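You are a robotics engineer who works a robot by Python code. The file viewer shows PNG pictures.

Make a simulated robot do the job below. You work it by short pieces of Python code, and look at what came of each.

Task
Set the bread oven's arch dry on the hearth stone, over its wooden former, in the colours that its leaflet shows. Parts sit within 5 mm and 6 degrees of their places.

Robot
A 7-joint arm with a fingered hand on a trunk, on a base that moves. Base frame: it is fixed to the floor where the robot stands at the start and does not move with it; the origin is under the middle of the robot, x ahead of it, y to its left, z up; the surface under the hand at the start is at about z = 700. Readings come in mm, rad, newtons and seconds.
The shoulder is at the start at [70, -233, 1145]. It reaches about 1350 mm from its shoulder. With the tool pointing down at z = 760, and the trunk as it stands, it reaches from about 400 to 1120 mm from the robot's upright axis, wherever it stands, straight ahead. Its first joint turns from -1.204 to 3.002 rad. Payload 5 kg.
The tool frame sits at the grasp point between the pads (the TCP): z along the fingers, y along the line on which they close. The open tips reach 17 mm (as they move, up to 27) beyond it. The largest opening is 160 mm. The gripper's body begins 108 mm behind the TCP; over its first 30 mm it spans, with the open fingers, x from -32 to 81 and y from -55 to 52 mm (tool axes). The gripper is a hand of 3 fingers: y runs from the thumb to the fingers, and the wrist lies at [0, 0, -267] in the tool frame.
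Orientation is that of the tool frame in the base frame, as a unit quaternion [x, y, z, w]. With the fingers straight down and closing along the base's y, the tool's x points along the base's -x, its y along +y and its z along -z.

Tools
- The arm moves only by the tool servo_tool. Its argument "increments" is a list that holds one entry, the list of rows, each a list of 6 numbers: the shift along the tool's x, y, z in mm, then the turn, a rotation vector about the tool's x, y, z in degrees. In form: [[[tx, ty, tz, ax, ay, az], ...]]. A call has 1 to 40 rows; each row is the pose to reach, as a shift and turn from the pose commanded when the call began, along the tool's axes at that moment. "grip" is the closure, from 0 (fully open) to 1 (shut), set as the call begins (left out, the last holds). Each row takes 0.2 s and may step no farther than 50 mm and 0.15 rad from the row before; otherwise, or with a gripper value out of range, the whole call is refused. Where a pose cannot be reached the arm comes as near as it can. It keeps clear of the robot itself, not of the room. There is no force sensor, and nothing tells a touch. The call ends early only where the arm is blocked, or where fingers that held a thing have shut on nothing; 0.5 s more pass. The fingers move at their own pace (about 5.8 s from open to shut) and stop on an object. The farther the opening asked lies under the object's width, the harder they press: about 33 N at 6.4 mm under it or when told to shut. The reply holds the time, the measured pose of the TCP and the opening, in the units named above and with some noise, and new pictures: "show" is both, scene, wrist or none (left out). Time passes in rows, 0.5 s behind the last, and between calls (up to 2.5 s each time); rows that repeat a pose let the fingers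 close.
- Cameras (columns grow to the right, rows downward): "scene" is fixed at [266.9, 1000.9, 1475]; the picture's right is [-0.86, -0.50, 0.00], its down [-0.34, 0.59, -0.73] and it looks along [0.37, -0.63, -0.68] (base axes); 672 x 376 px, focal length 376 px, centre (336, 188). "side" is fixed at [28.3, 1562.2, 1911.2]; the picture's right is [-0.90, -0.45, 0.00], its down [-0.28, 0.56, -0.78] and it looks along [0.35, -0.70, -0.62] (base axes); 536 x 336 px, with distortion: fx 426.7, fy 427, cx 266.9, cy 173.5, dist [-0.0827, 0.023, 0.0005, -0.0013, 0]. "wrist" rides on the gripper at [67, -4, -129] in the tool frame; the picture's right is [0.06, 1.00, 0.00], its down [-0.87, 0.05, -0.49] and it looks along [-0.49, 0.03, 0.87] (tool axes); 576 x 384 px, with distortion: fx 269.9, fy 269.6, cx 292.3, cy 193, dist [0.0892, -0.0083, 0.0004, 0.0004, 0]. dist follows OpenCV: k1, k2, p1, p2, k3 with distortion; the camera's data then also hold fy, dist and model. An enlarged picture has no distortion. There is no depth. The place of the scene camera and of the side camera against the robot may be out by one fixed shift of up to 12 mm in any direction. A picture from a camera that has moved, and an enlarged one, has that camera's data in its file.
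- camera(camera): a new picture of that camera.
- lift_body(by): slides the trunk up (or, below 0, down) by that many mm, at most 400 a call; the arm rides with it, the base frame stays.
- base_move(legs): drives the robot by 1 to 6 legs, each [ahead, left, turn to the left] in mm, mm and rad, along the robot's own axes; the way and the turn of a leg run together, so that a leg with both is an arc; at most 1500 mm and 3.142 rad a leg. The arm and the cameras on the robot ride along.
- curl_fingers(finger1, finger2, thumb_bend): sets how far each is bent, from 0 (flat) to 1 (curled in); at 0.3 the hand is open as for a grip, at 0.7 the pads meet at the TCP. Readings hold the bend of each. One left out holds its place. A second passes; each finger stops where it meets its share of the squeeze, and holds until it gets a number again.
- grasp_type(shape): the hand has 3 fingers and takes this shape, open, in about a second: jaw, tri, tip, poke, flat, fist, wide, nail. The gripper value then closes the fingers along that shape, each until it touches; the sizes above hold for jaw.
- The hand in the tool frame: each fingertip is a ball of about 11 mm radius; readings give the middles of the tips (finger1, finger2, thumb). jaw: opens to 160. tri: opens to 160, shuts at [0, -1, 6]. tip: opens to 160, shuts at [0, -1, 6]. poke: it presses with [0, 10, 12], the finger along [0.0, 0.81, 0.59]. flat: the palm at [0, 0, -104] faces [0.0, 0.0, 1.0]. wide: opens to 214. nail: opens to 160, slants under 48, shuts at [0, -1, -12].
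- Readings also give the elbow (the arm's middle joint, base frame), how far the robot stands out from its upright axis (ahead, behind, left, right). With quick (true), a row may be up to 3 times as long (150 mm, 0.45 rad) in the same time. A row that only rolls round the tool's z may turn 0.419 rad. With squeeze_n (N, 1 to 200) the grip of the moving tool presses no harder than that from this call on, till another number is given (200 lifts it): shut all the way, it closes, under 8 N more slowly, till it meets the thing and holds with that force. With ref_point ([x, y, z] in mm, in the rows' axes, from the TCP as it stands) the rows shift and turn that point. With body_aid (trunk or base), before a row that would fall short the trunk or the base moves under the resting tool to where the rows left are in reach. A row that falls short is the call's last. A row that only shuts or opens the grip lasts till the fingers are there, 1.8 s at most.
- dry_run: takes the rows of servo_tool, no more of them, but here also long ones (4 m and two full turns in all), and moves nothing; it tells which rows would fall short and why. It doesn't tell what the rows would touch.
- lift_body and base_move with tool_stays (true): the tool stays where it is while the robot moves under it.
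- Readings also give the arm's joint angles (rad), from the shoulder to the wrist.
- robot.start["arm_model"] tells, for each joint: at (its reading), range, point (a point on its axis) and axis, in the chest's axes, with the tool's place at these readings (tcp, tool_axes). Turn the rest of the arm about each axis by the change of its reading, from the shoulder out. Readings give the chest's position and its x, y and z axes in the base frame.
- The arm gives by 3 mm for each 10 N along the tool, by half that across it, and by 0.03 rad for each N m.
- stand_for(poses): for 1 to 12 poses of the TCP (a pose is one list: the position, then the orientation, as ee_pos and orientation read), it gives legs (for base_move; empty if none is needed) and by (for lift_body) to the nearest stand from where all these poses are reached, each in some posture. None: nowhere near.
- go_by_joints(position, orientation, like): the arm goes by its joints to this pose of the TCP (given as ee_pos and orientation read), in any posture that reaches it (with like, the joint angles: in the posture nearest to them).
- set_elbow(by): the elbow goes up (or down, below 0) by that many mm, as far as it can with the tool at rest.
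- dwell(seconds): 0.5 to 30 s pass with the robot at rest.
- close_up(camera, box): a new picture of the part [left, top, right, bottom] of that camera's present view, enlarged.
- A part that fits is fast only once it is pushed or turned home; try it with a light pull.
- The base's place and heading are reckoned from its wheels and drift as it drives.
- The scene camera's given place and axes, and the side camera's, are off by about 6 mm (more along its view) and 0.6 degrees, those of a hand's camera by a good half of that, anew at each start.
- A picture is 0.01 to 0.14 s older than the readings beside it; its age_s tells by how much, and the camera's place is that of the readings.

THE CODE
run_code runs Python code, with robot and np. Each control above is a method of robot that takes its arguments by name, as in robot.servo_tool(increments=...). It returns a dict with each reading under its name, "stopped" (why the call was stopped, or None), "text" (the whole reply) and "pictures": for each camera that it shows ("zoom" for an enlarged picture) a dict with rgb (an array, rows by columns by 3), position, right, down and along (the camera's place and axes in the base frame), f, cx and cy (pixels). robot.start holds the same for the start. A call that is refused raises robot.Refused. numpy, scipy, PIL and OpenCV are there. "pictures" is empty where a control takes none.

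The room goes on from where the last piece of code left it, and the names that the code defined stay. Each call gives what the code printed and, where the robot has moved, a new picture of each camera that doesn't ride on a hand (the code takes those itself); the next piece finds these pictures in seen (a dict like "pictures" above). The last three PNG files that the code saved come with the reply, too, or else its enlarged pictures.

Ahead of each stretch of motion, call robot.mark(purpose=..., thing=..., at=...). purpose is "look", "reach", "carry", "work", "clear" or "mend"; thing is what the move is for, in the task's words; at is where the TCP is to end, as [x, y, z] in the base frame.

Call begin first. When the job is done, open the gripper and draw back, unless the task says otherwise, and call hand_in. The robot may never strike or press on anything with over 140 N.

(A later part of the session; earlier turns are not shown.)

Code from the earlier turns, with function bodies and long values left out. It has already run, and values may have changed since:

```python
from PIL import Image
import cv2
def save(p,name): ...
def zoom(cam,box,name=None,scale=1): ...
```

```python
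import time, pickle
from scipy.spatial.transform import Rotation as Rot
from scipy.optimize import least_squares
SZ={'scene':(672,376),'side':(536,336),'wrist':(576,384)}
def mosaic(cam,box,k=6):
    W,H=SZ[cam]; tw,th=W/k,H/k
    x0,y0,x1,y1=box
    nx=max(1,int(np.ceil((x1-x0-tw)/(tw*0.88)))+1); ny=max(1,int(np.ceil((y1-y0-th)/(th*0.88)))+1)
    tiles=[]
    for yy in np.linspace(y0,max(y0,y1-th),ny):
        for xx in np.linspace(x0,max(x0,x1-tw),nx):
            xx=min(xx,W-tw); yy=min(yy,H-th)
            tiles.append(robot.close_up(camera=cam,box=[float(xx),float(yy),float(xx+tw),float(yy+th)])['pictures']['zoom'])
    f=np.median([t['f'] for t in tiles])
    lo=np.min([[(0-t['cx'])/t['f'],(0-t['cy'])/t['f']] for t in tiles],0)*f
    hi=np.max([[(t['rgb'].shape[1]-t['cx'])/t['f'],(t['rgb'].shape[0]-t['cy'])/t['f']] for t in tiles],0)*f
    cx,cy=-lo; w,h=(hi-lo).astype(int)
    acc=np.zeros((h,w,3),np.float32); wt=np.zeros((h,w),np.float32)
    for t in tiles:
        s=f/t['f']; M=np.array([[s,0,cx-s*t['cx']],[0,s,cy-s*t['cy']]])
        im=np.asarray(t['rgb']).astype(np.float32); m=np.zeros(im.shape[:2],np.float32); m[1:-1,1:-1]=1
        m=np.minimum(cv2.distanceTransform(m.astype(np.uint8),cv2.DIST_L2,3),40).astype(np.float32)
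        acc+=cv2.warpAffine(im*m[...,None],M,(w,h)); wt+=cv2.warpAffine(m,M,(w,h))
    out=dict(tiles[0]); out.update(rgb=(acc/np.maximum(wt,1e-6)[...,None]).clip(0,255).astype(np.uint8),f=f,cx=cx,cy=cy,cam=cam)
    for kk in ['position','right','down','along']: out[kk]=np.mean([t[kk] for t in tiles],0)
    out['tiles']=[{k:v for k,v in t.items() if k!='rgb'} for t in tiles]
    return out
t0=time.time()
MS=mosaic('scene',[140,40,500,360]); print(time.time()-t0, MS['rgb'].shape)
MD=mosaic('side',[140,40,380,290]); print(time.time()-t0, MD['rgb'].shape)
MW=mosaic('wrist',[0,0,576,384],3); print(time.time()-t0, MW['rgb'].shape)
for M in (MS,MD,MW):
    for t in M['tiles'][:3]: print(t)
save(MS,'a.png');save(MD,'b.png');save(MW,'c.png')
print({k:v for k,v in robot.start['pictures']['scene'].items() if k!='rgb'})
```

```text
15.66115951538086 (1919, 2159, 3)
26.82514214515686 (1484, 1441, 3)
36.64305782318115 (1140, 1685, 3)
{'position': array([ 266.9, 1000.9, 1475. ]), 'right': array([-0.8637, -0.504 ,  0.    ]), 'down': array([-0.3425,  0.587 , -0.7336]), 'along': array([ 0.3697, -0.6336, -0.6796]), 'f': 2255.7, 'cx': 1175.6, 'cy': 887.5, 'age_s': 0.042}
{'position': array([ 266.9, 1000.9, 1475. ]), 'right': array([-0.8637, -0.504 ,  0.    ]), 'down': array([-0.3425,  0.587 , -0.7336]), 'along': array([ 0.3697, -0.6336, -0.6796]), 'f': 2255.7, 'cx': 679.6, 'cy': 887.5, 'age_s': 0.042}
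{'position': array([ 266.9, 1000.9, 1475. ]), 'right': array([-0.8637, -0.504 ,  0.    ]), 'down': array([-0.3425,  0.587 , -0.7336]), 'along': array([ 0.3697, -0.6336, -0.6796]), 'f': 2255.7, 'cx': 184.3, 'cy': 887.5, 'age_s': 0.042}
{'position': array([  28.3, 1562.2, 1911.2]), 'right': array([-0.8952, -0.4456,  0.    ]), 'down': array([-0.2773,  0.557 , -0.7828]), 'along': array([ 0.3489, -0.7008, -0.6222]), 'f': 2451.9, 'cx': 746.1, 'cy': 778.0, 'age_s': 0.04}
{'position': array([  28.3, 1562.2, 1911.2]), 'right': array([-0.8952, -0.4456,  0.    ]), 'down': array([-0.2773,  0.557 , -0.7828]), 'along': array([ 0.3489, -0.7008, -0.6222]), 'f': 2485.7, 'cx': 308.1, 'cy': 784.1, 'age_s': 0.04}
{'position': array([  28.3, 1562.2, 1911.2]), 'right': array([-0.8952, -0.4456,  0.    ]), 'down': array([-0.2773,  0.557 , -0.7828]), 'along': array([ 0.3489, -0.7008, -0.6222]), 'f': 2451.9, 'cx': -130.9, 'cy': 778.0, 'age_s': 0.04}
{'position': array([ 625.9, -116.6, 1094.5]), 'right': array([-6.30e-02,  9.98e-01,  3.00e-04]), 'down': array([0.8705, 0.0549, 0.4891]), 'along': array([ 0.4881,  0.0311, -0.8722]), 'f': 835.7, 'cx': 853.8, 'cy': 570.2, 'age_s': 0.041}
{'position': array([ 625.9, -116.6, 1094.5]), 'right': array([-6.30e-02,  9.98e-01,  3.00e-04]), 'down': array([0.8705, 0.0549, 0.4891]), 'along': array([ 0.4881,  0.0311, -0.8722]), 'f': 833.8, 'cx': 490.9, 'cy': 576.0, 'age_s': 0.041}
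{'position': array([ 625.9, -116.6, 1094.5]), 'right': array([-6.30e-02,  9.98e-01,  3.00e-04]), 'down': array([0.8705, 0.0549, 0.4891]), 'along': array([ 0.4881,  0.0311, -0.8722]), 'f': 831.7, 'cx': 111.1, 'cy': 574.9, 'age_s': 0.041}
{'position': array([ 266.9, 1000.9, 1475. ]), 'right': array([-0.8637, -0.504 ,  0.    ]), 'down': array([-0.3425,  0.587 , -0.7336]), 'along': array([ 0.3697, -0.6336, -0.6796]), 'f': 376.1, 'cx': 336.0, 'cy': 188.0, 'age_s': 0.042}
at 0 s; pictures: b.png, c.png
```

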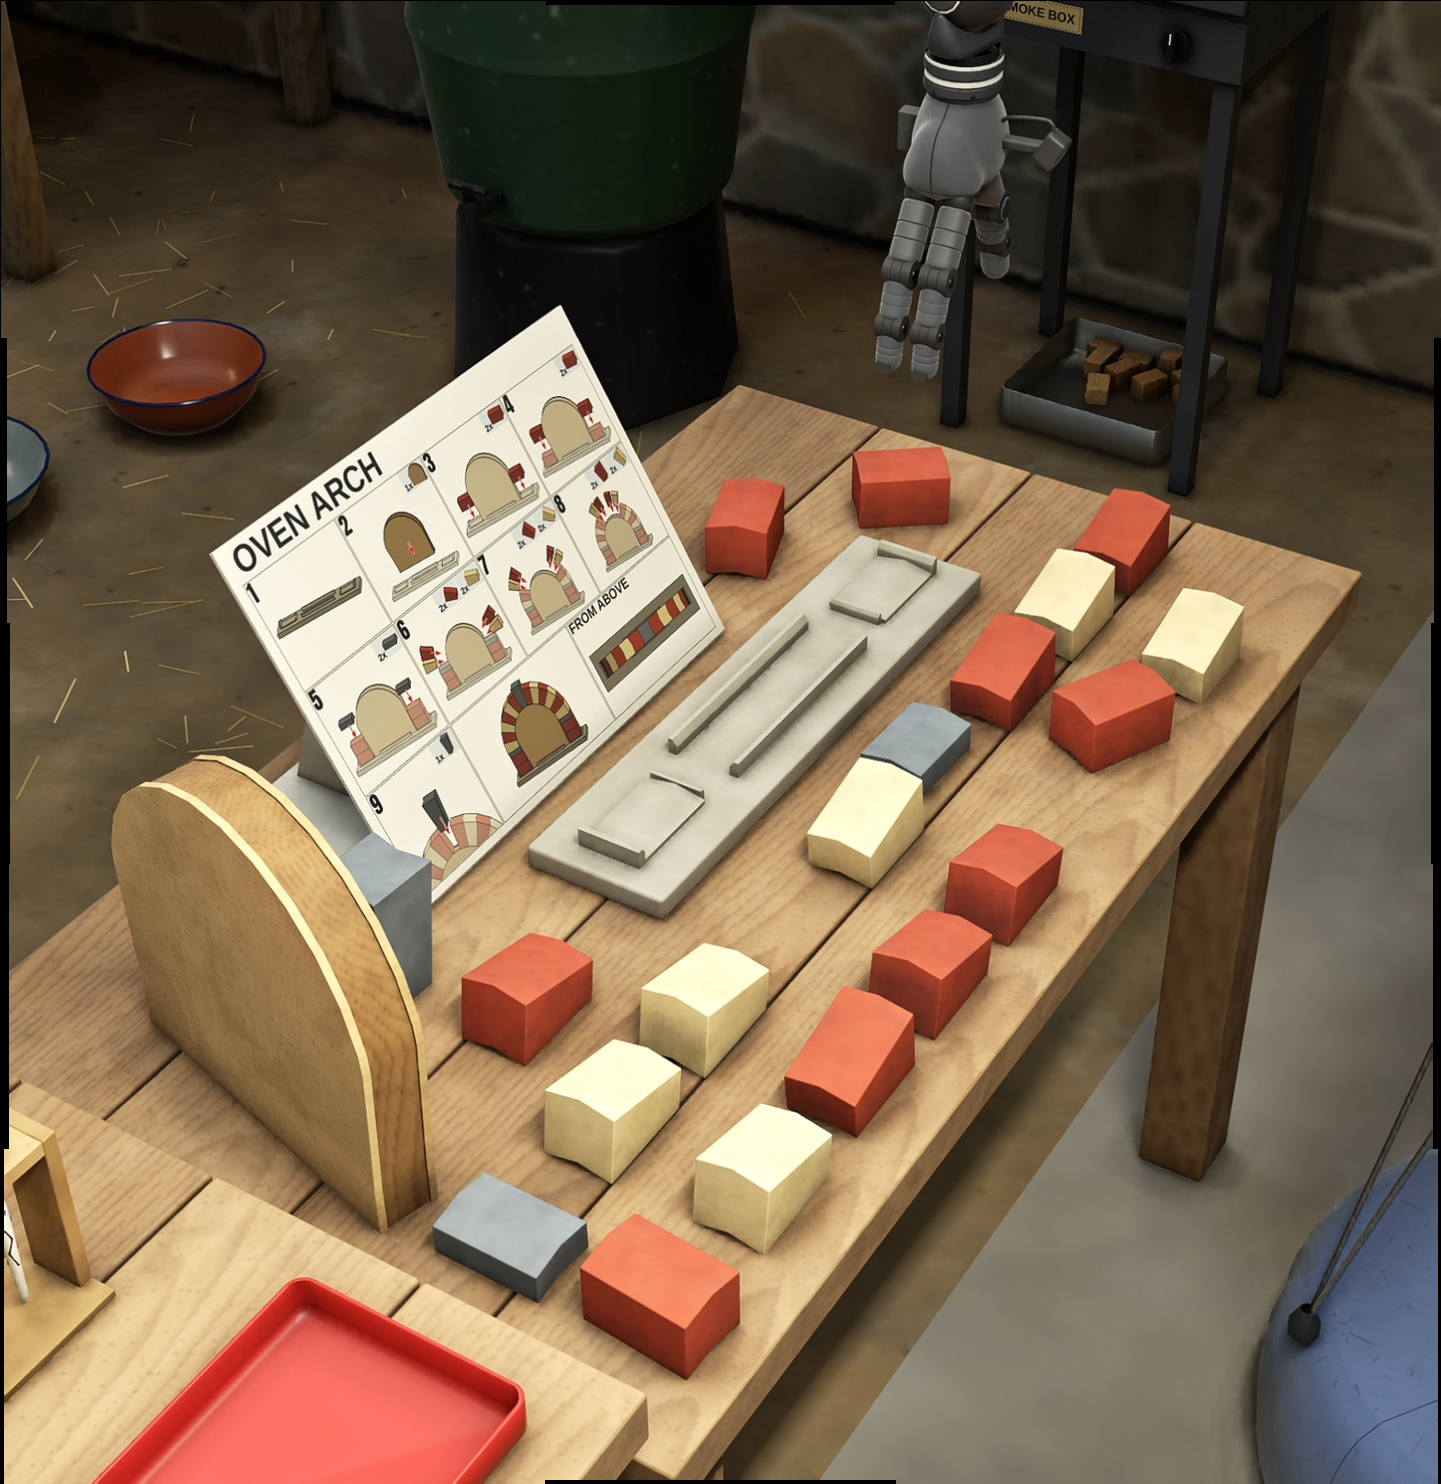

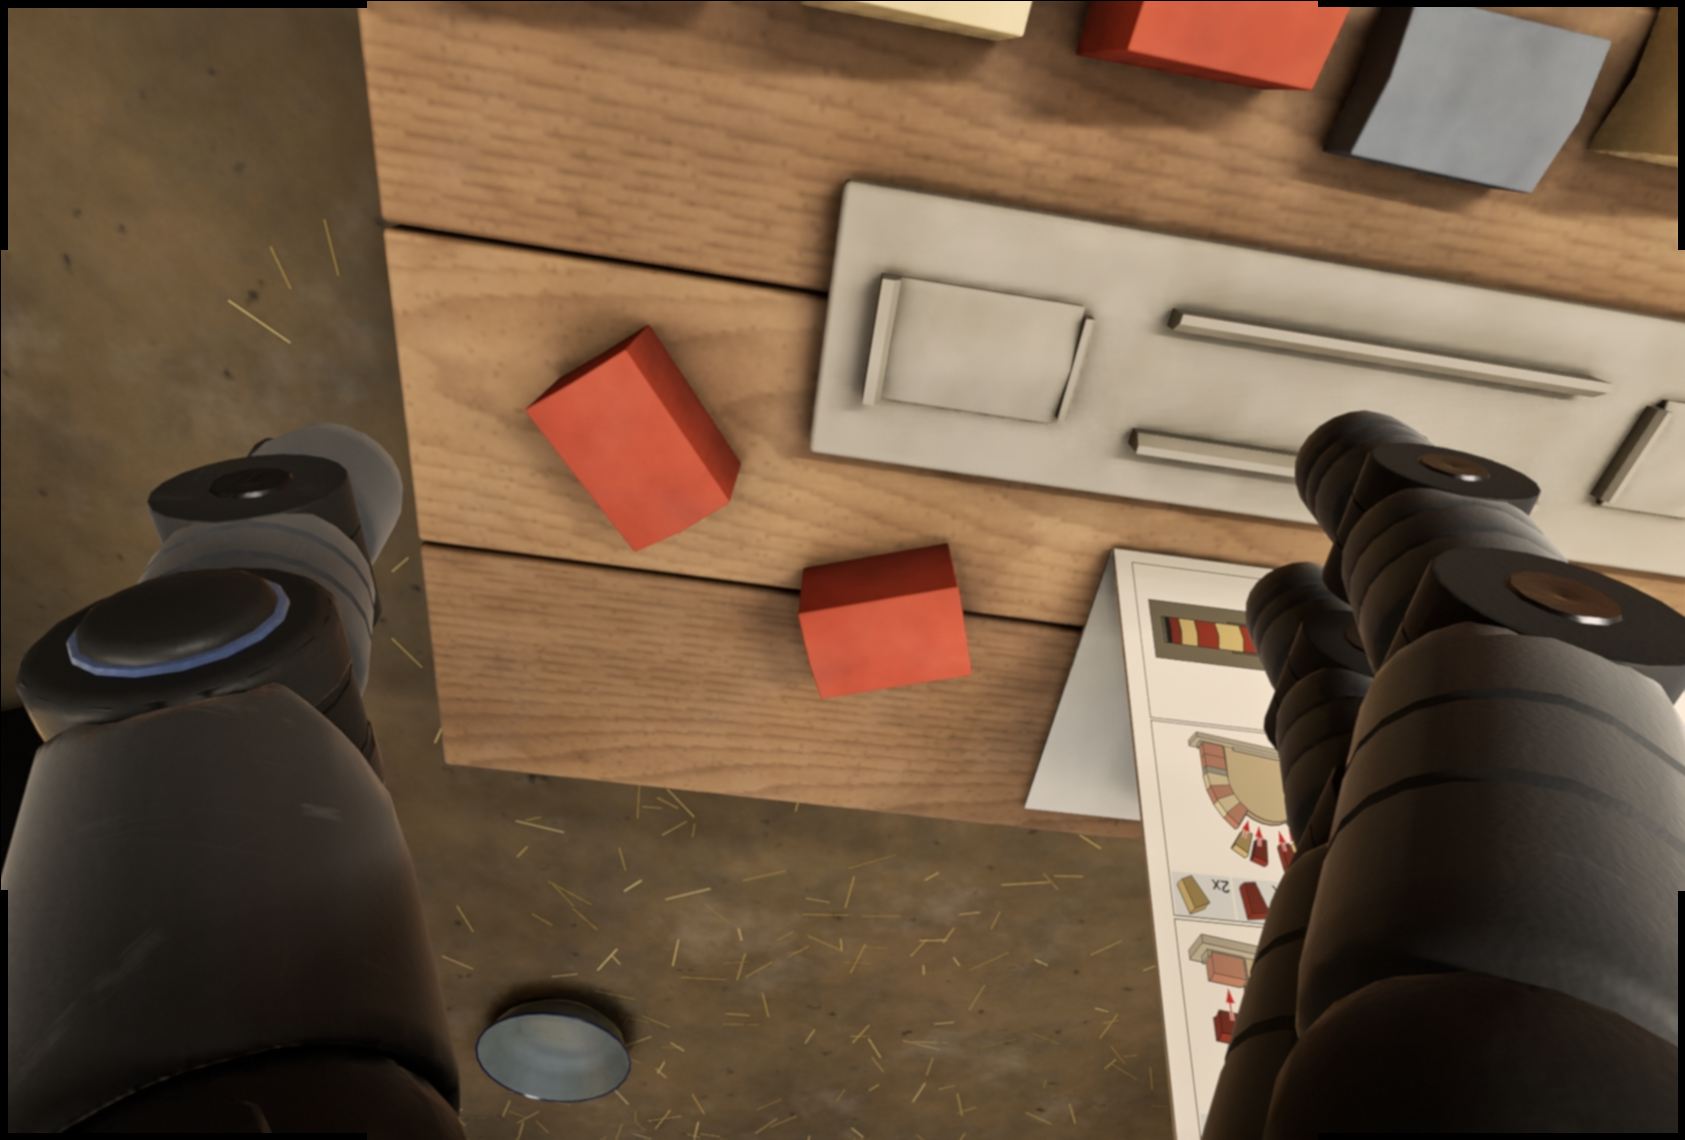

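View /workdir/runs/start0/a.png

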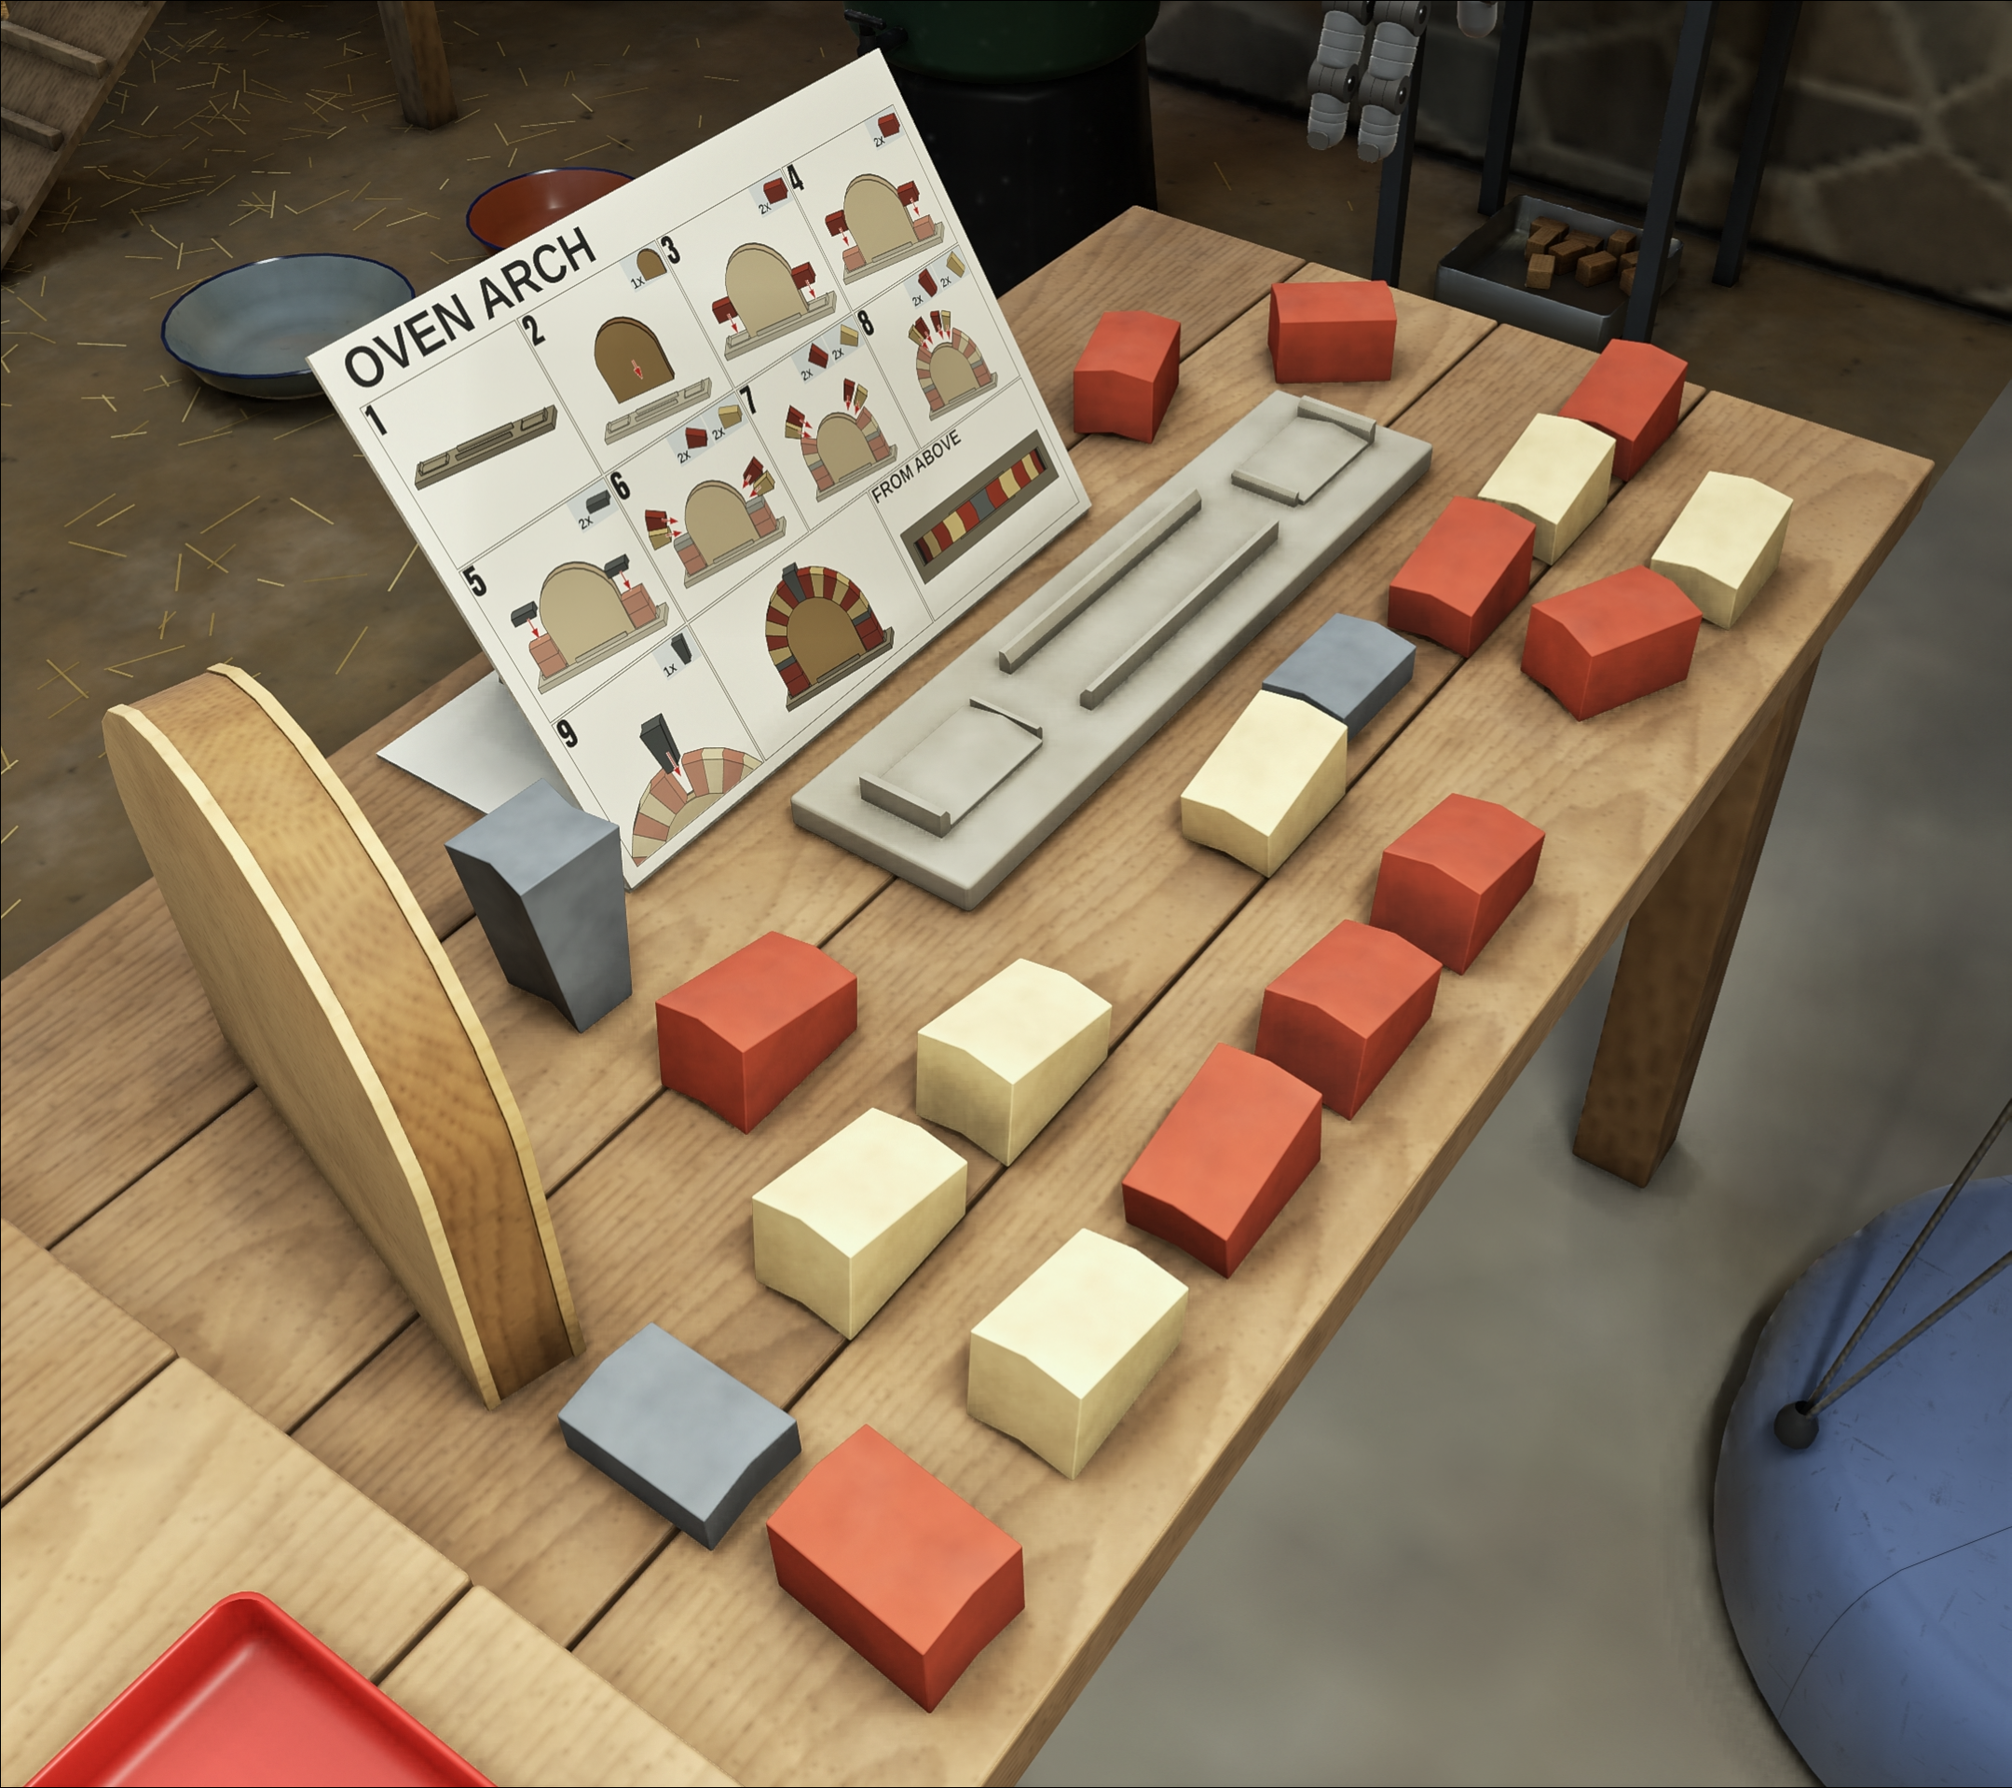

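```python
def camRt(c):
    R=np.array([c['right'],c['down'],c['along']],float); U,_,Vt=np.linalg.svd(R); return U@Vt,np.array(c['position'],float)
def proj(c,P):
    R,t=camRt(c); Q=(np.asarray(P,float)-t)@R.T
    return np.stack([c['f']*Q[...,0]/Q[...,2]+c['cx'],c['f']*Q[...,1]/Q[...,2]+c['cy']],-1)
def ray(c,uv):
    R,t=camRt(c); d=np.array([(uv[0]-c['cx'])/c['f'],(uv[1]-c['cy'])/c['f'],1])@R; return t,d/np.linalg.norm(d)
def onz(c,uv,z):
    t,d=ray(c,uv); return t+d*(z-t[2])/d[2]
def tri(obs):
    A=np.zeros((3,3));b=np.zeros(3)
    for c,uv in obs:
        t,d=ray(c,uv); M=np.eye(3)-np.outer(d,d); A+=M;b+=M@t
    return np.linalg.solve(A,b)
np.set_printoptions(precision=2,suppress=True,linewidth=160)
ks=2159/2044
N=None
# order: top NL, FL, FR, NR ; bottom NL, FL, FR, NR
SC={1:[(1091,376),(1119,318),(1199,328),(1174,388),(1092,439),N,(1198,386),(1171,450)],
2:[(1292,288),(1409,286),(1418,325),(1299,328),N,N,(1413,386),(1296,389)],
3:[N,(1637,345),(1714,369),(1657,449),N,N,(1704,428),(1651,488)],
4:[(1502,505),(1563,420),(1641,446),(1580,532),N,N,(1634,506),(1575,572)],
5:[(1412,595),(1478,504),(1559,532),(1495,626),(1411,636),N,(1553,596),(1491,668)],
6:[(1678,569),(1738,479),(1821,507),(1764,599),N,N,(1808,569),(1757,639)],
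7:[(1555,617),(1671,575),(1728,623),(1617,667),(1546,680),N,(1714,688),(1605,732)],
8:[(1283,695),(1359,624),(1438,657),(1366,731),N,N,(1435,686),N],
9:[(1200,809),(1282,701),(1368,737),(1289,848),(1201,852),N,(1367,804),(1288,891)],
10:[(1407,865),(1476,806),(1569,847),(1505,909),N,N,(1560,890),(1486,989)],
11:[(1286,1006),(1367,935),(1465,980),(1387,1055),N,N,(1456,1027),(1371,1137)],
12:[(1141,1201),(1239,1059),(1342,1111),(1246,1259),(1144,1241),N,(1341,1180),(1248,1299)],
13:[(932,1049),(1037,974),(1129,1021),(1028,1101),(932,1132),N,(1125,1073),(1025,1185)],
14:[(765,1217),(887,1125),(982,1180),(864,1277),(768,1301),N,(981,1231),(864,1361)],
15:[(987,1353),(1101,1248),(1207,1309),(1098,1421),(983,1435),N,(1202,1358),(1090,1503)],
16:[(667,1019),(785,946),(870,992),(755,1068),(672,1101),N,(870,1043),(758,1152)],
17:[(717,1546),(567,1440),(661,1345),(809,1443),(723,1575),(575,1468),N,(814,1473)],
18:[(939,1682),(779,1549),(880,1447),(1038,1572),(945,1740),(791,1611),N,(1041,1634)]}
SD={1:[(706,527),(726,480),(784,484),(768,534),(706,572),N,(784,530),(767,579)],
2:[(852,452),(941,448),(950,477),(862,481),N,N,(948,523),(861,527)],
3:[N,(1115,489),(1170,503),(1128,565),N,N,(1168,548),(1126,594)],
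4:[(1016,612),(1057,549),(1114,565),(1072,630),N,N,(1114,610),(1070,660)],
5:[(951,680),(995,613),(1055,630),(1009,699),(952,709),N,(1054,677),(1008,729)],
6:[(1143,654),(1183,588),(1243,605),(1203,673),N,N,(1240,651),(1201,702)],
7:[(1052,692),(1134,659),(1175,688),(1095,724),(1050,739),N,(1171,736),(1092,771)],
8:[(861,754),(914,702),(970,721),(919,775),N,N,(970,743),N],
9:[(808,832),(861,756),(922,779),(870,855),(809,862),N,(923,828),(871,887)],
10:[(949,867),(999,823),(1063,845),(1014,889),N,N,(1059,878),(1006,945)],
11:[(873,956),(928,909),(992,934),(938,981),N,N,(989,967),(932,1038)],
12:[(785,1075),(845,986),(913,1015),(854,1105),(787,1104),N,(914,1064),(856,1136)],
13:[(641,990),(707,943),(769,967),(707,1017),N,N,(768,1002),(706,1075)],
14:[(545,1093),(616,1039),(680,1069),(611,1124),(546,1150),N,(680,1104),(612,1183)],
15:[(695,1162),(762,1104),(831,1134),(766,1195),(694,1220),N,(829,1170),(764,1254)],
16:[(461,978),(534,933),(592,958),(523,1005),(463,1034),N,(592,992),(525,1064)],
17:[(537,1279),(433,1232),(484,1174),(586,1218),(539,1301),(436,1254),N,(588,1240)],
18:[(685,1331),(580,1274),(635,1214),(739,1270),(687,1378),(583,1320),N,(739,1316)]}
SW={2:[(729,501)if 0 else (636,551),(528,409),N,(729,501),N,N,(648,325),(741,464)],
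1:[(971,674),(821,698),(799,614),(955,585),N,N,(804,569),(948,544)],
8:[(1533,192),(1352,153),N,(1610,42),N,(1325,151),N,N]}
for i in SC:
    a=[None if p is None else np.array(p)*ks for p in SC[i]]
    b=[onz(MS,p,700) for p in a[4:] if p is not None]
    T=[tri([(MS,a[j]),(MD,SD[i][j])]) for j in range(8) if a[j] is not None and SD[i][j] is not None]
    print(i,np.array(b).round(0).tolist(),[round(t[2]) for t in T])
for i in SW:
    print(i,[onz(MW,p,700).round(0).tolist() for p in SW[i][4:] if p is not None])
```

```text
1 [[900.0, -56.0, 700.0], [871.0, -151.0, 700.0], [848.0, -71.0, 700.0]] [851, 854, 824, 856, 813, 830, 846]
2 [[742.0, -227.0, 700.0], [811.0, -182.0, 700.0]] [806, 769, 741, 802, 701, 800]
3 [[550.0, -276.0, 700.0], [556.0, -189.0, 700.0]] [690, 685, 650, 624, 612]
4 [[559.0, -163.0, 700.0], [565.0, -76.0, 700.0]] [550, 686, 675, 600, 604, 567]
5 [[625.0, 34.0, 700.0], [567.0, -46.0, 700.0], [572.0, 39.0, 700.0]] [182, 612, 611, 580, 437, 551, 589]
6 [[442.0, -152.0, 700.0], [447.0, -67.0, 700.0]] [633, 695, 695, 662, 637, 634]
7 [[540.0, 33.0, 700.0], [454.0, -9.0, 700.0], [494.0, 61.0, 700.0]] [612, 667, 674, 664, 560, 623, 619]
8 [[594.0, 71.0, 700.0]] [828, 710, 593, 733, 593]
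9 [[644.0, 263.0, 700.0], [584.0, 184.0, 700.0], [590.0, 266.0, 700.0]] [795, 856, 732, 763, 763, 689, 724]
10 [[468.0, 194.0, 700.0], [474.0, 279.0, 700.0]] [694, 687, 704, 725, 674, 691]
11 [[476.0, 310.0, 700.0], [483.0, 393.0, 700.0]] [744, 737, 728, 746, 707, 710]
12 [[545.0, 498.0, 700.0], [484.0, 423.0, 700.0], [490.0, 502.0, 700.0]] [751, 766, 751, 745, 726, 713, 714]
13 [[661.0, 493.0, 700.0], [601.0, 417.0, 700.0], [607.0, 498.0, 700.0]] [774, 775, 770, 772, 750, 731]
14 [[670.0, 607.0, 700.0], [610.0, 529.0, 700.0], [616.0, 611.0, 700.0]] [767, 761, 751, 760, 730, 728, 720]
15 [[554.0, 616.0, 700.0], [493.0, 538.0, 700.0], [500.0, 620.0, 700.0]] [758, 748, 746, 754, 718, 717, 712]
16 [[777.0, 540.0, 700.0], [717.0, 462.0, 700.0], [723.0, 544.0, 700.0]] [778, 778, 768, 773, 740, 747, 732]
17 [[607.0, 719.0, 700.0], [688.0, 712.0, 700.0], [603.0, 665.0, 700.0]] [738, 734, 742, 748, 720, 714, 730]
18 [[497.0, 729.0, 700.0], [576.0, 717.0, 700.0], [488.0, 677.0, 700.0]] [756, 751, 761, 765, 715, 713, 728]
2 [[720.0, -207.0, 700.0], [787.0, -164.0, 700.0]]
1 [[846.0, -130.0, 700.0], [826.0, -54.0, 700.0]]
8 [[629.0, 84.0, 700.0]]
at 0 s; pictures: none, as the robot has not moved
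```

```python
# kinds: P pier block, I impost, W wedge. local frame: u length (thin->thick), v across, w up
kind={1:'P',2:'P',3:'W',4:'W',5:'W',6:'W',7:'P',8:'I',9:'W',10:'W',11:'W',12:'W',13:'W',14:'W',15:'W',16:'W',17:'I',18:'P'}
col={i:'r' for i in kind}; col.update({i:'c' for i in (4,6,9,13,14,15)}); col.update({8:'g',17:'g'})
thick_far={3,4,5,6,9,12}   # thick end is the F end
def profile(k,S):
    # (u,w) of bottom-thin, bottom-thick, top-thick, top-thin, top normal
    if k=='P': L,H=S['LP'],S['HP']; return np.array([[-L/2,0],[L/2,0],[L/2,H],[-L/2,H]]),np.array([0,1.])
    if k=='I': L,H=S['LI'],S['HI']; return np.array([[-L/2,0],[L/2,0],[L/2,H],[-L/2,H]]),np.array([0,1.])
    L,r,a=S['LW'],S['r'],np.radians(S['a']); R=r+L; c=-(r+L/2)
    return np.array([[-L/2,0],[L/2,0],[c+R*np.cos(a),R*np.sin(a)],[c+r*np.cos(a),r*np.sin(a)]]),np.array([-np.sin(a),np.cos(a)])
def corners(i,S):
    p,_=profile(kind[i],S); T=S['T']/2
    if kind[i]!='W' or i in thick_far: o=[(3,T),(2,T),(2,-T),(3,-T),(0,T),(1,T),(1,-T),(0,-T)]
    else: o=[(2,-T),(3,-T),(3,T),(2,T),(1,-T),(0,-T),(0,T),(1,T)]
    return np.array([[p[j,0],v,p[j,1]] for j,v in o])
def Rz(a): return Rot.from_rotvec([0,0,a]).as_matrix()
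def adj(c,d):
    R,t=camRt(c); R=R@Rot.from_rotvec(np.radians(d[3:6])).as_matrix().T
    o=dict(c); o.update(position=t+d[:3],right=R[0],down=R[1],along=R[2]); return o
S0=dict(LP=80,HP=50,LI=80,HI=22,LW=80,r=130,a=13.85,T=52)
keys=list(S0)
init=[]
for i in SC:
    a=[None if p is None else np.array(p)*ks for p in SC[i]]
    A=onz(MS,a[3],745);B=onz(MS,a[2],745);C=onz(MS,a[1],745)
    yaw=np.arctan2(*(B-A)[[1,0]])
    if kind[i]=='W' and i not in thick_far: yaw+=np.pi
    init+=[*((A+C)/2)[:2],yaw]
ids=list(SC)
st=robot.start
Rt=Rot.from_quat(st['orientation']).as_matrix(); tips=np.array(st['fingertips'])@Rt.T+st['ee_pos']
def unpack(x):
    cs=adj(MS,x[0:6]+np.r_[x[18:21],0,0,0]);cd=adj(MD,x[6:12]+np.r_[x[18:21],0,0,0]);cw=adj(MW,x[12:18]);zt=x[21];S=dict(zip(keys,x[22:30]));B=x[30:].reshape(-1,3)
    return cs,cd,cw,zt,S,B
def res(x):
    cs,cd,cw,zt,S,B=unpack(x); r=[]
    for i,b in zip(ids,B):
        P=corners(i,S)@Rz(b[2]).T+[b[0],b[1],zt]
        for c,O,k in ((cs,SC,ks),(cd,SD,1),(cw,SW,1)):
            if i in O:
                q=proj(c,P)
                for j in range(8):
                    if O[i][j] is not None: r+=list((q[j]-np.array(O[i][j])*k)/1.2)
    r+=list((proj(cs,tips[:2])-np.array([[1398,143],[1347,131]])*ks).ravel()/4)
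    r+=list((proj(cd,tips[:2])-np.array([[924,368],[888,362]])).ravel()/3)
    r+=list(x[:21]/np.array([4,4,4,.4,.4,.4]*2+[2,2,2,.2,.2,.2]+[6,6,6]))+[(zt-700)/10]
    return np.array(r)
x0=np.r_[np.zeros(21),700,[S0[k] for k in keys],init]
sol=least_squares(res,x0,loss='soft_l1'); x=sol.x
cs,cd,cw,zt,S,B=unpack(x)
print(x[:22]); print(S); r_=res(x); print(np.sqrt(np.mean(r_**2)),np.sort(np.abs(r_))[-10:]); print(r_[-30:])
for i,b in zip(ids,B): print(i,kind[i],col[i],b[:2],np.degrees(b[2]).round(1))
```

```text
[  3.36   2.46  -2.59   0.15  -0.15  -0.72  -3.39  -1.21   0.22   0.33  -0.44  -0.17   4.39   0.09   1.2    0.03  -0.15   0.04  -0.03   2.26  -6.45 702.21]
{'LP': np.float64(79.10592174858309), 'HP': np.float64(45.77714443870734), 'LI': np.float64(79.36890057765801), 'HI': np.float64(21.206093564142535), 'LW': np.float64(80.43580398955329), 'r': np.float64(133.21237938611094), 'a': np.float64(13.579800076459861), 'T': np.float64(52.726466450376854)}
1.0579937406761875 [3.47 3.55 3.63 3.73 3.77 4.17 4.25 4.59 4.82 4.83]
[-0.08  0.2  -0.3   0.16 -0.28 -0.21 -0.39 -0.96  0.84  0.62 -0.65  0.38 -0.38 -1.81 -0.85 -0.3   0.06  0.82 -1.11 -0.43  2.2   0.04  0.6   0.14 -0.75  0.2
 -0.    0.38 -1.07  0.22]
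1 P r [866.41 -85.29] -74.9
2 P r [ 772.8  -207.02] -147.7
3 W r [ 564.06 -207.54] -95.8
4 W c [573.77 -96.92] -95.2
5 W r [584.03  14.37] -94.5
6 W c [458.78 -85.51] -94.7
7 P r [485.88  33.15] -121.1
8 I g [612.69 125.85] -96.5
9 W c [604.02 236.96] -95.3
10 W r [489.44 252.56] 85.1
11 W r [499.65 364.23] 84.7
12 W r [509.39 470.72] -95.2
13 W c [624.47 464.8 ] 85.0
14 W c [634.53 576.44] 84.9
15 W c [519.77 586.96] 84.9
16 W r [739.58 508.18] 84.8
17 I g [641.46 694.65] -5.2
18 P r [529.53 704.44] -9.7
at 0 s; pictures: none, as the robot has not moved
```

```python
def crop(c,box,name,s=4,lines=None,grid=50,pts=None):
    x0,y0,x1,y1=[int(v) for v in box]
    M=np.array([[s,0,-x0*s],[0,s,-y0*s]],float)
    im=cv2.warpAffine(np.ascontiguousarray(c['rgb']).astype(np.uint8),M,(int((x1-x0)*s),int((y1-y0)*s)),flags=cv2.INTER_CUBIC)
    if grid:
        for gx in range((x0//grid+1)*grid,x1,grid):
            cv2.line(im,(int((gx-x0)*s),0),(int((gx-x0)*s),10),(0,255,255),1); cv2.putText(im,str(gx),(int((gx-x0)*s)+2,22),0,.45,(0,255,255),1)
        for gy in range((y0//grid+1)*grid,y1,grid):
            cv2.line(im,(0,int((gy-y0)*s)),(10,int((gy-y0)*s)),(0,255,255),1); cv2.putText(im,str(gy),(12,int((gy-y0)*s)+4),0,.45,(0,255,255),1)
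    if lines is not None:
        for a,b in lines:
            q=(proj(c,np.array([a,b]))-[x0,y0])*s
            if np.abs(q).max()<1e5: cv2.line(im,tuple(np.round(q[0]*16).astype(int)),tuple(np.round(q[1]*16).astype(int)),(0,255,0),1,cv2.LINE_AA,4)
    if pts is not None:
        for p in pts:
            q=(np.array(p)-[x0,y0])*s; cv2.circle(im,tuple(np.round(q*16).astype(int)),24,(0,80,255),-1,cv2.LINE_AA,4)
    if name: Image.fromarray(im).save(name)
    return im
_=crop(MS,[830,660,1230,990],'a.png',3)
_=crop(MS,[1240,400,1560,620],'b.png',4)
_=crop(MS,[80,690,720,1540],'c.png',1.5)
```

```text
at 0 s; pictures: a.png, b.png, c.png
```

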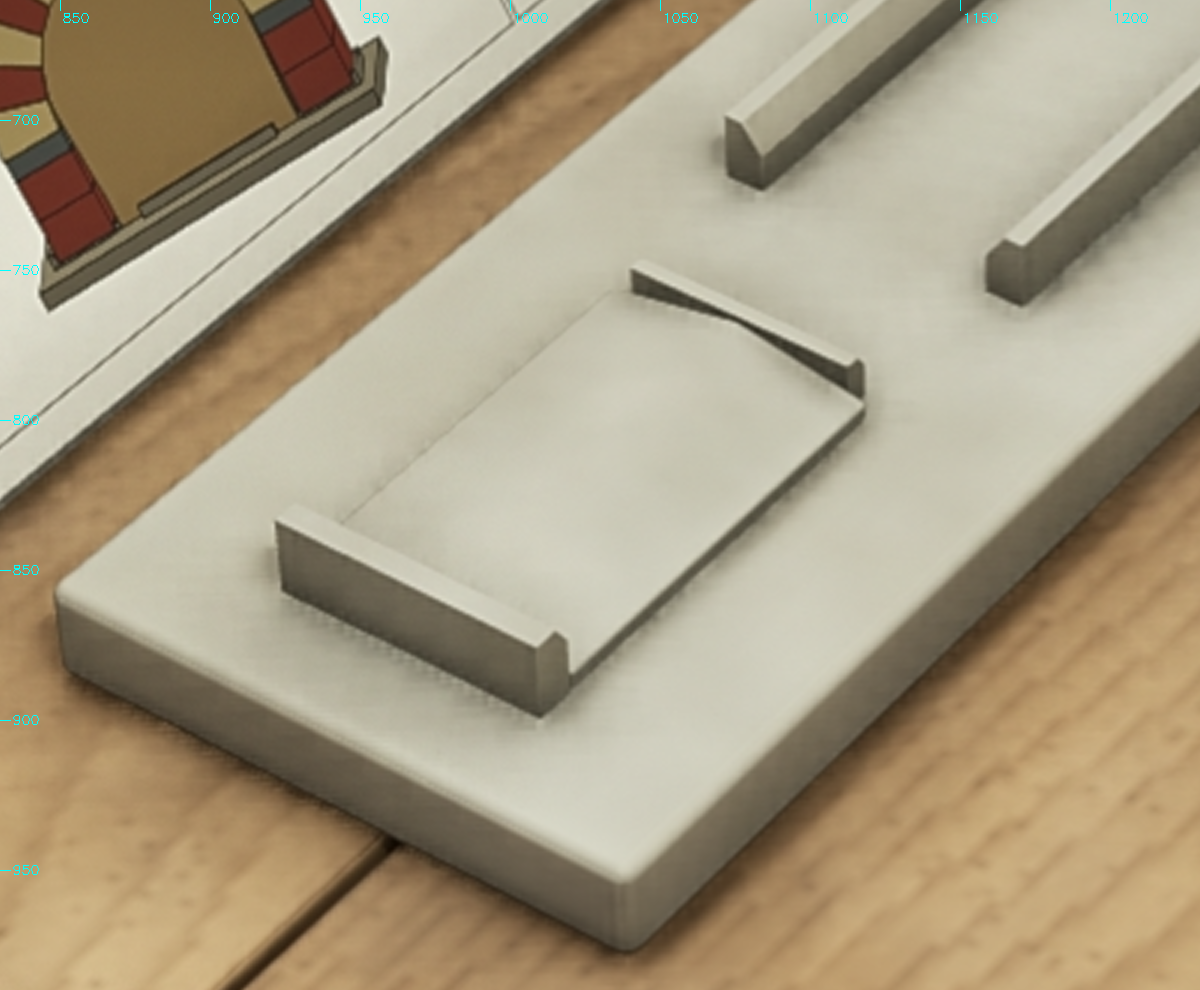

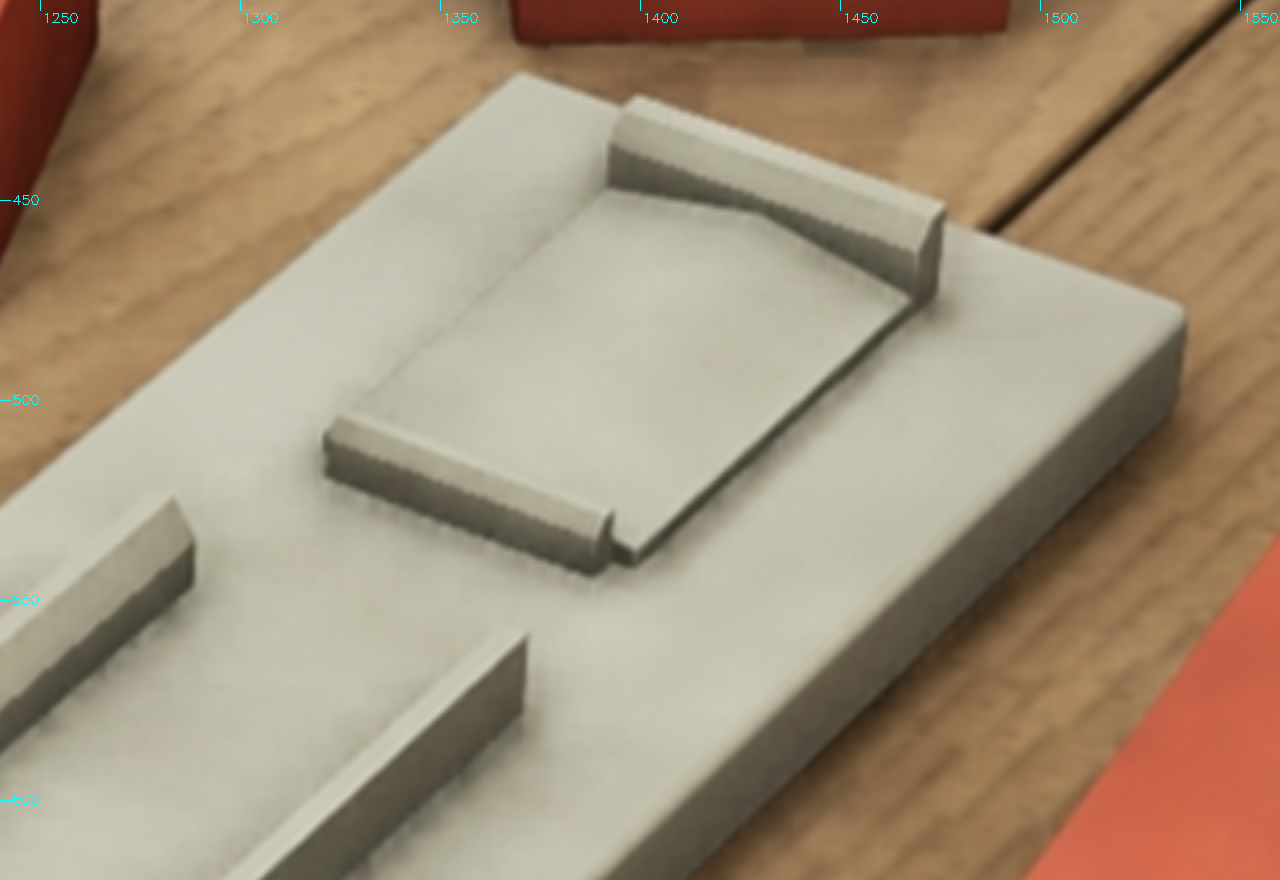

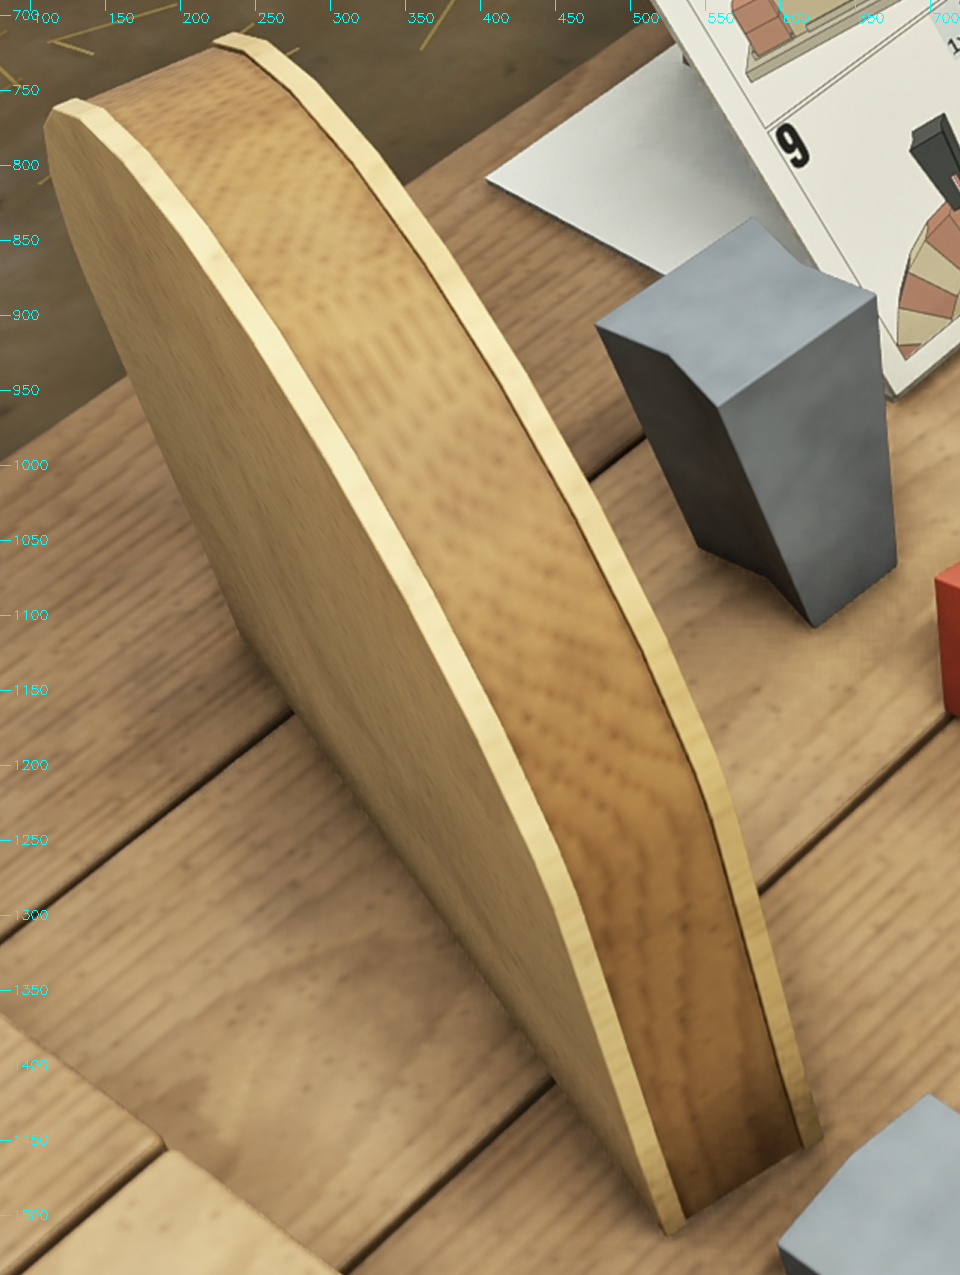

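```python
A=lambda u,v:(830+u/3,660+v/3); Bq=lambda u,v:(1240+u/4,400+v/4); Cq=lambda u,v:(80+u/1.5,690+v/1.5)
def height(c,base,uv):
    t,d=ray(c,uv); s=np.dot(base[:2]-t[:2],d[:2])/np.dot(d[:2],d[:2]); return (t+s*d)[2]
p=onz(cs,A(627,955),zt); zh=height(cs,p,A(626,880)); print('hearth corner',p,zh-zt)
for n,uv in dict(NL=A(54,590),FL=Bq(522,70),FR=Bq(1190,310),outerNL=A(281,590),outerNR=A(540,718),outerNRi=A(569,692),seatNRi=A(864,415),railL_in=A(762,190),railL_out=A(726,177),railR_in=A(987,291),railR_out=A(1023,307),railLf_in=Bq(194,584),railRf_out=Bq(523,711),innerF_L=Bq(325,474),innerF_R=Bq(595,576),seatF=Bq(635,567),outerF=Bq(938,295)).items():
    print(n,onz(cs,uv,zh))
print('h outer',height(cs,onz(cs,A(540,718),zh),A(538,648))-zh,'rail',height(cs,onz(cs,A(1023,307),zh),A(1024,246))-zh,'rail in',height(cs,onz(cs,A(762,190),zh),A(762,155))-zh,'inner',height(cs,onz(cs,Bq(595,576),zh),Bq(600,515))-zh,'seat',height(cs,onz(cs,Bq(635,567),zh),Bq(635,550))-zh)
for n,uv in dict(f1=Cq(668,1236),f2=Cq(686,1225),f3=Cq(805,1150),f4=Cq(822,1139),f5=Cq(240,635),k1=Cq(815,628),k2=Cq(896,566),k3=Cq(699,546)).items(): print(n,onz(cs,uv,zt))
print('side',[onz(cd,uv,zt) for uv in [(382,1232),(437,1197),(152,1022)]])
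for z in (790,800,810):
    print(z,[onz(cs,uv,z)[:2] for uv in [Cq(720,408),Cq(876,294),Cq(752,217),Cq(596,324),Cq(670,354),Cq(803,262)]])
print('leaflet',[onz(cs,np.array(uv)*ks,zt) for uv in [(642,905),(1108,517),(383,766)]], tri([(cs,np.array((893,49))*ks),(cd,(561,305))]),tri([(cs,np.array((314,362))*ks),(cd,(211,552))]))
print('table',[onz(cs,np.array(uv)*ks,zt) for uv in [(1152,209),(1965,469),(1000,1810)]])
```

```text
hearth corner [703.72 378.47 702.21] 16.675518714151963
NL [821.69 366.55 718.89]
FL [ 776.46 -130.21  718.89]
FR [ 658.24 -117.49  718.89]
outerNL [789.04 348.23 718.89]
outerNR [735.17 353.33 718.89]
outerNRi [734.39 345.83 718.89]
seatNRi [727.79 263.09 718.89]
railL_in [774.45 219.51 718.89]
railL_out [781.9  219.48 718.89]
railR_in [726.01 224.31 718.89]
railR_out [718.43 225.02 718.89]
railLf_in [756.06  20.63 718.89]
railRf_out [700.41  25.97 718.89]
innerF_L [752.34 -14.15 718.89]
innerF_R [706.1   -9.67 718.89]
seatF [702.02 -14.6  718.89]
outerF [ 693.16 -102.72  718.89]
h outer 15.29610642087141 rail 13.551598261393224 rail in 7.831724221087143 inner 10.55820757339768 seat 2.9399825226945495
f1 [721.63 720.52 702.21]
f2 [719.77 715.81 702.21]
f3 [707.64 683.46 702.21]
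f4 [705.92 678.68 702.21]
f5 [971.85 627.34 702.21]
k1 [823.09 540.47 702.21]
k2 [817.85 508.59 702.21]
k3 [876.04 531.75 702.21]
side [array([722.39, 719.39, 702.21]), array([706.77, 678.99, 702.21]), array([971.85, 627.1 , 702.21])]
790 [array([837.04, 542.23]), array([828.75, 482.96]), array([883.22, 474.36]), array([891.81, 533.13]), array([864.42, 532.22]), array([856.63, 482.57])]
800 [array([828.65, 549.08]), array([820.49, 490.7 ]), array([874.15, 482.22]), array([882.62, 540.12]), array([855.63, 539.23]), array([847.95, 490.31])]
810 [array([820.27, 555.94]), array([812.23, 498.43]), array([865.08, 490.08]), array([873.42, 547.11]), array([846.84, 546.23]), array([839.28, 498.04])]
leaflet [array([863.67, 450.88, 702.21]), array([828.16,  33.03, 702.21]), array([1056.02,  434.77,  702.21])] [974.86  21.12 966.83] [1014.85  435.08  964.34]
table [array([1004.84, -346.13,  702.21]), array([ 372.58, -284.27,  702.21]), array([464.95, 748.53, 702.21])]
at 0 s; pictures: none, as the robot has not moved
```

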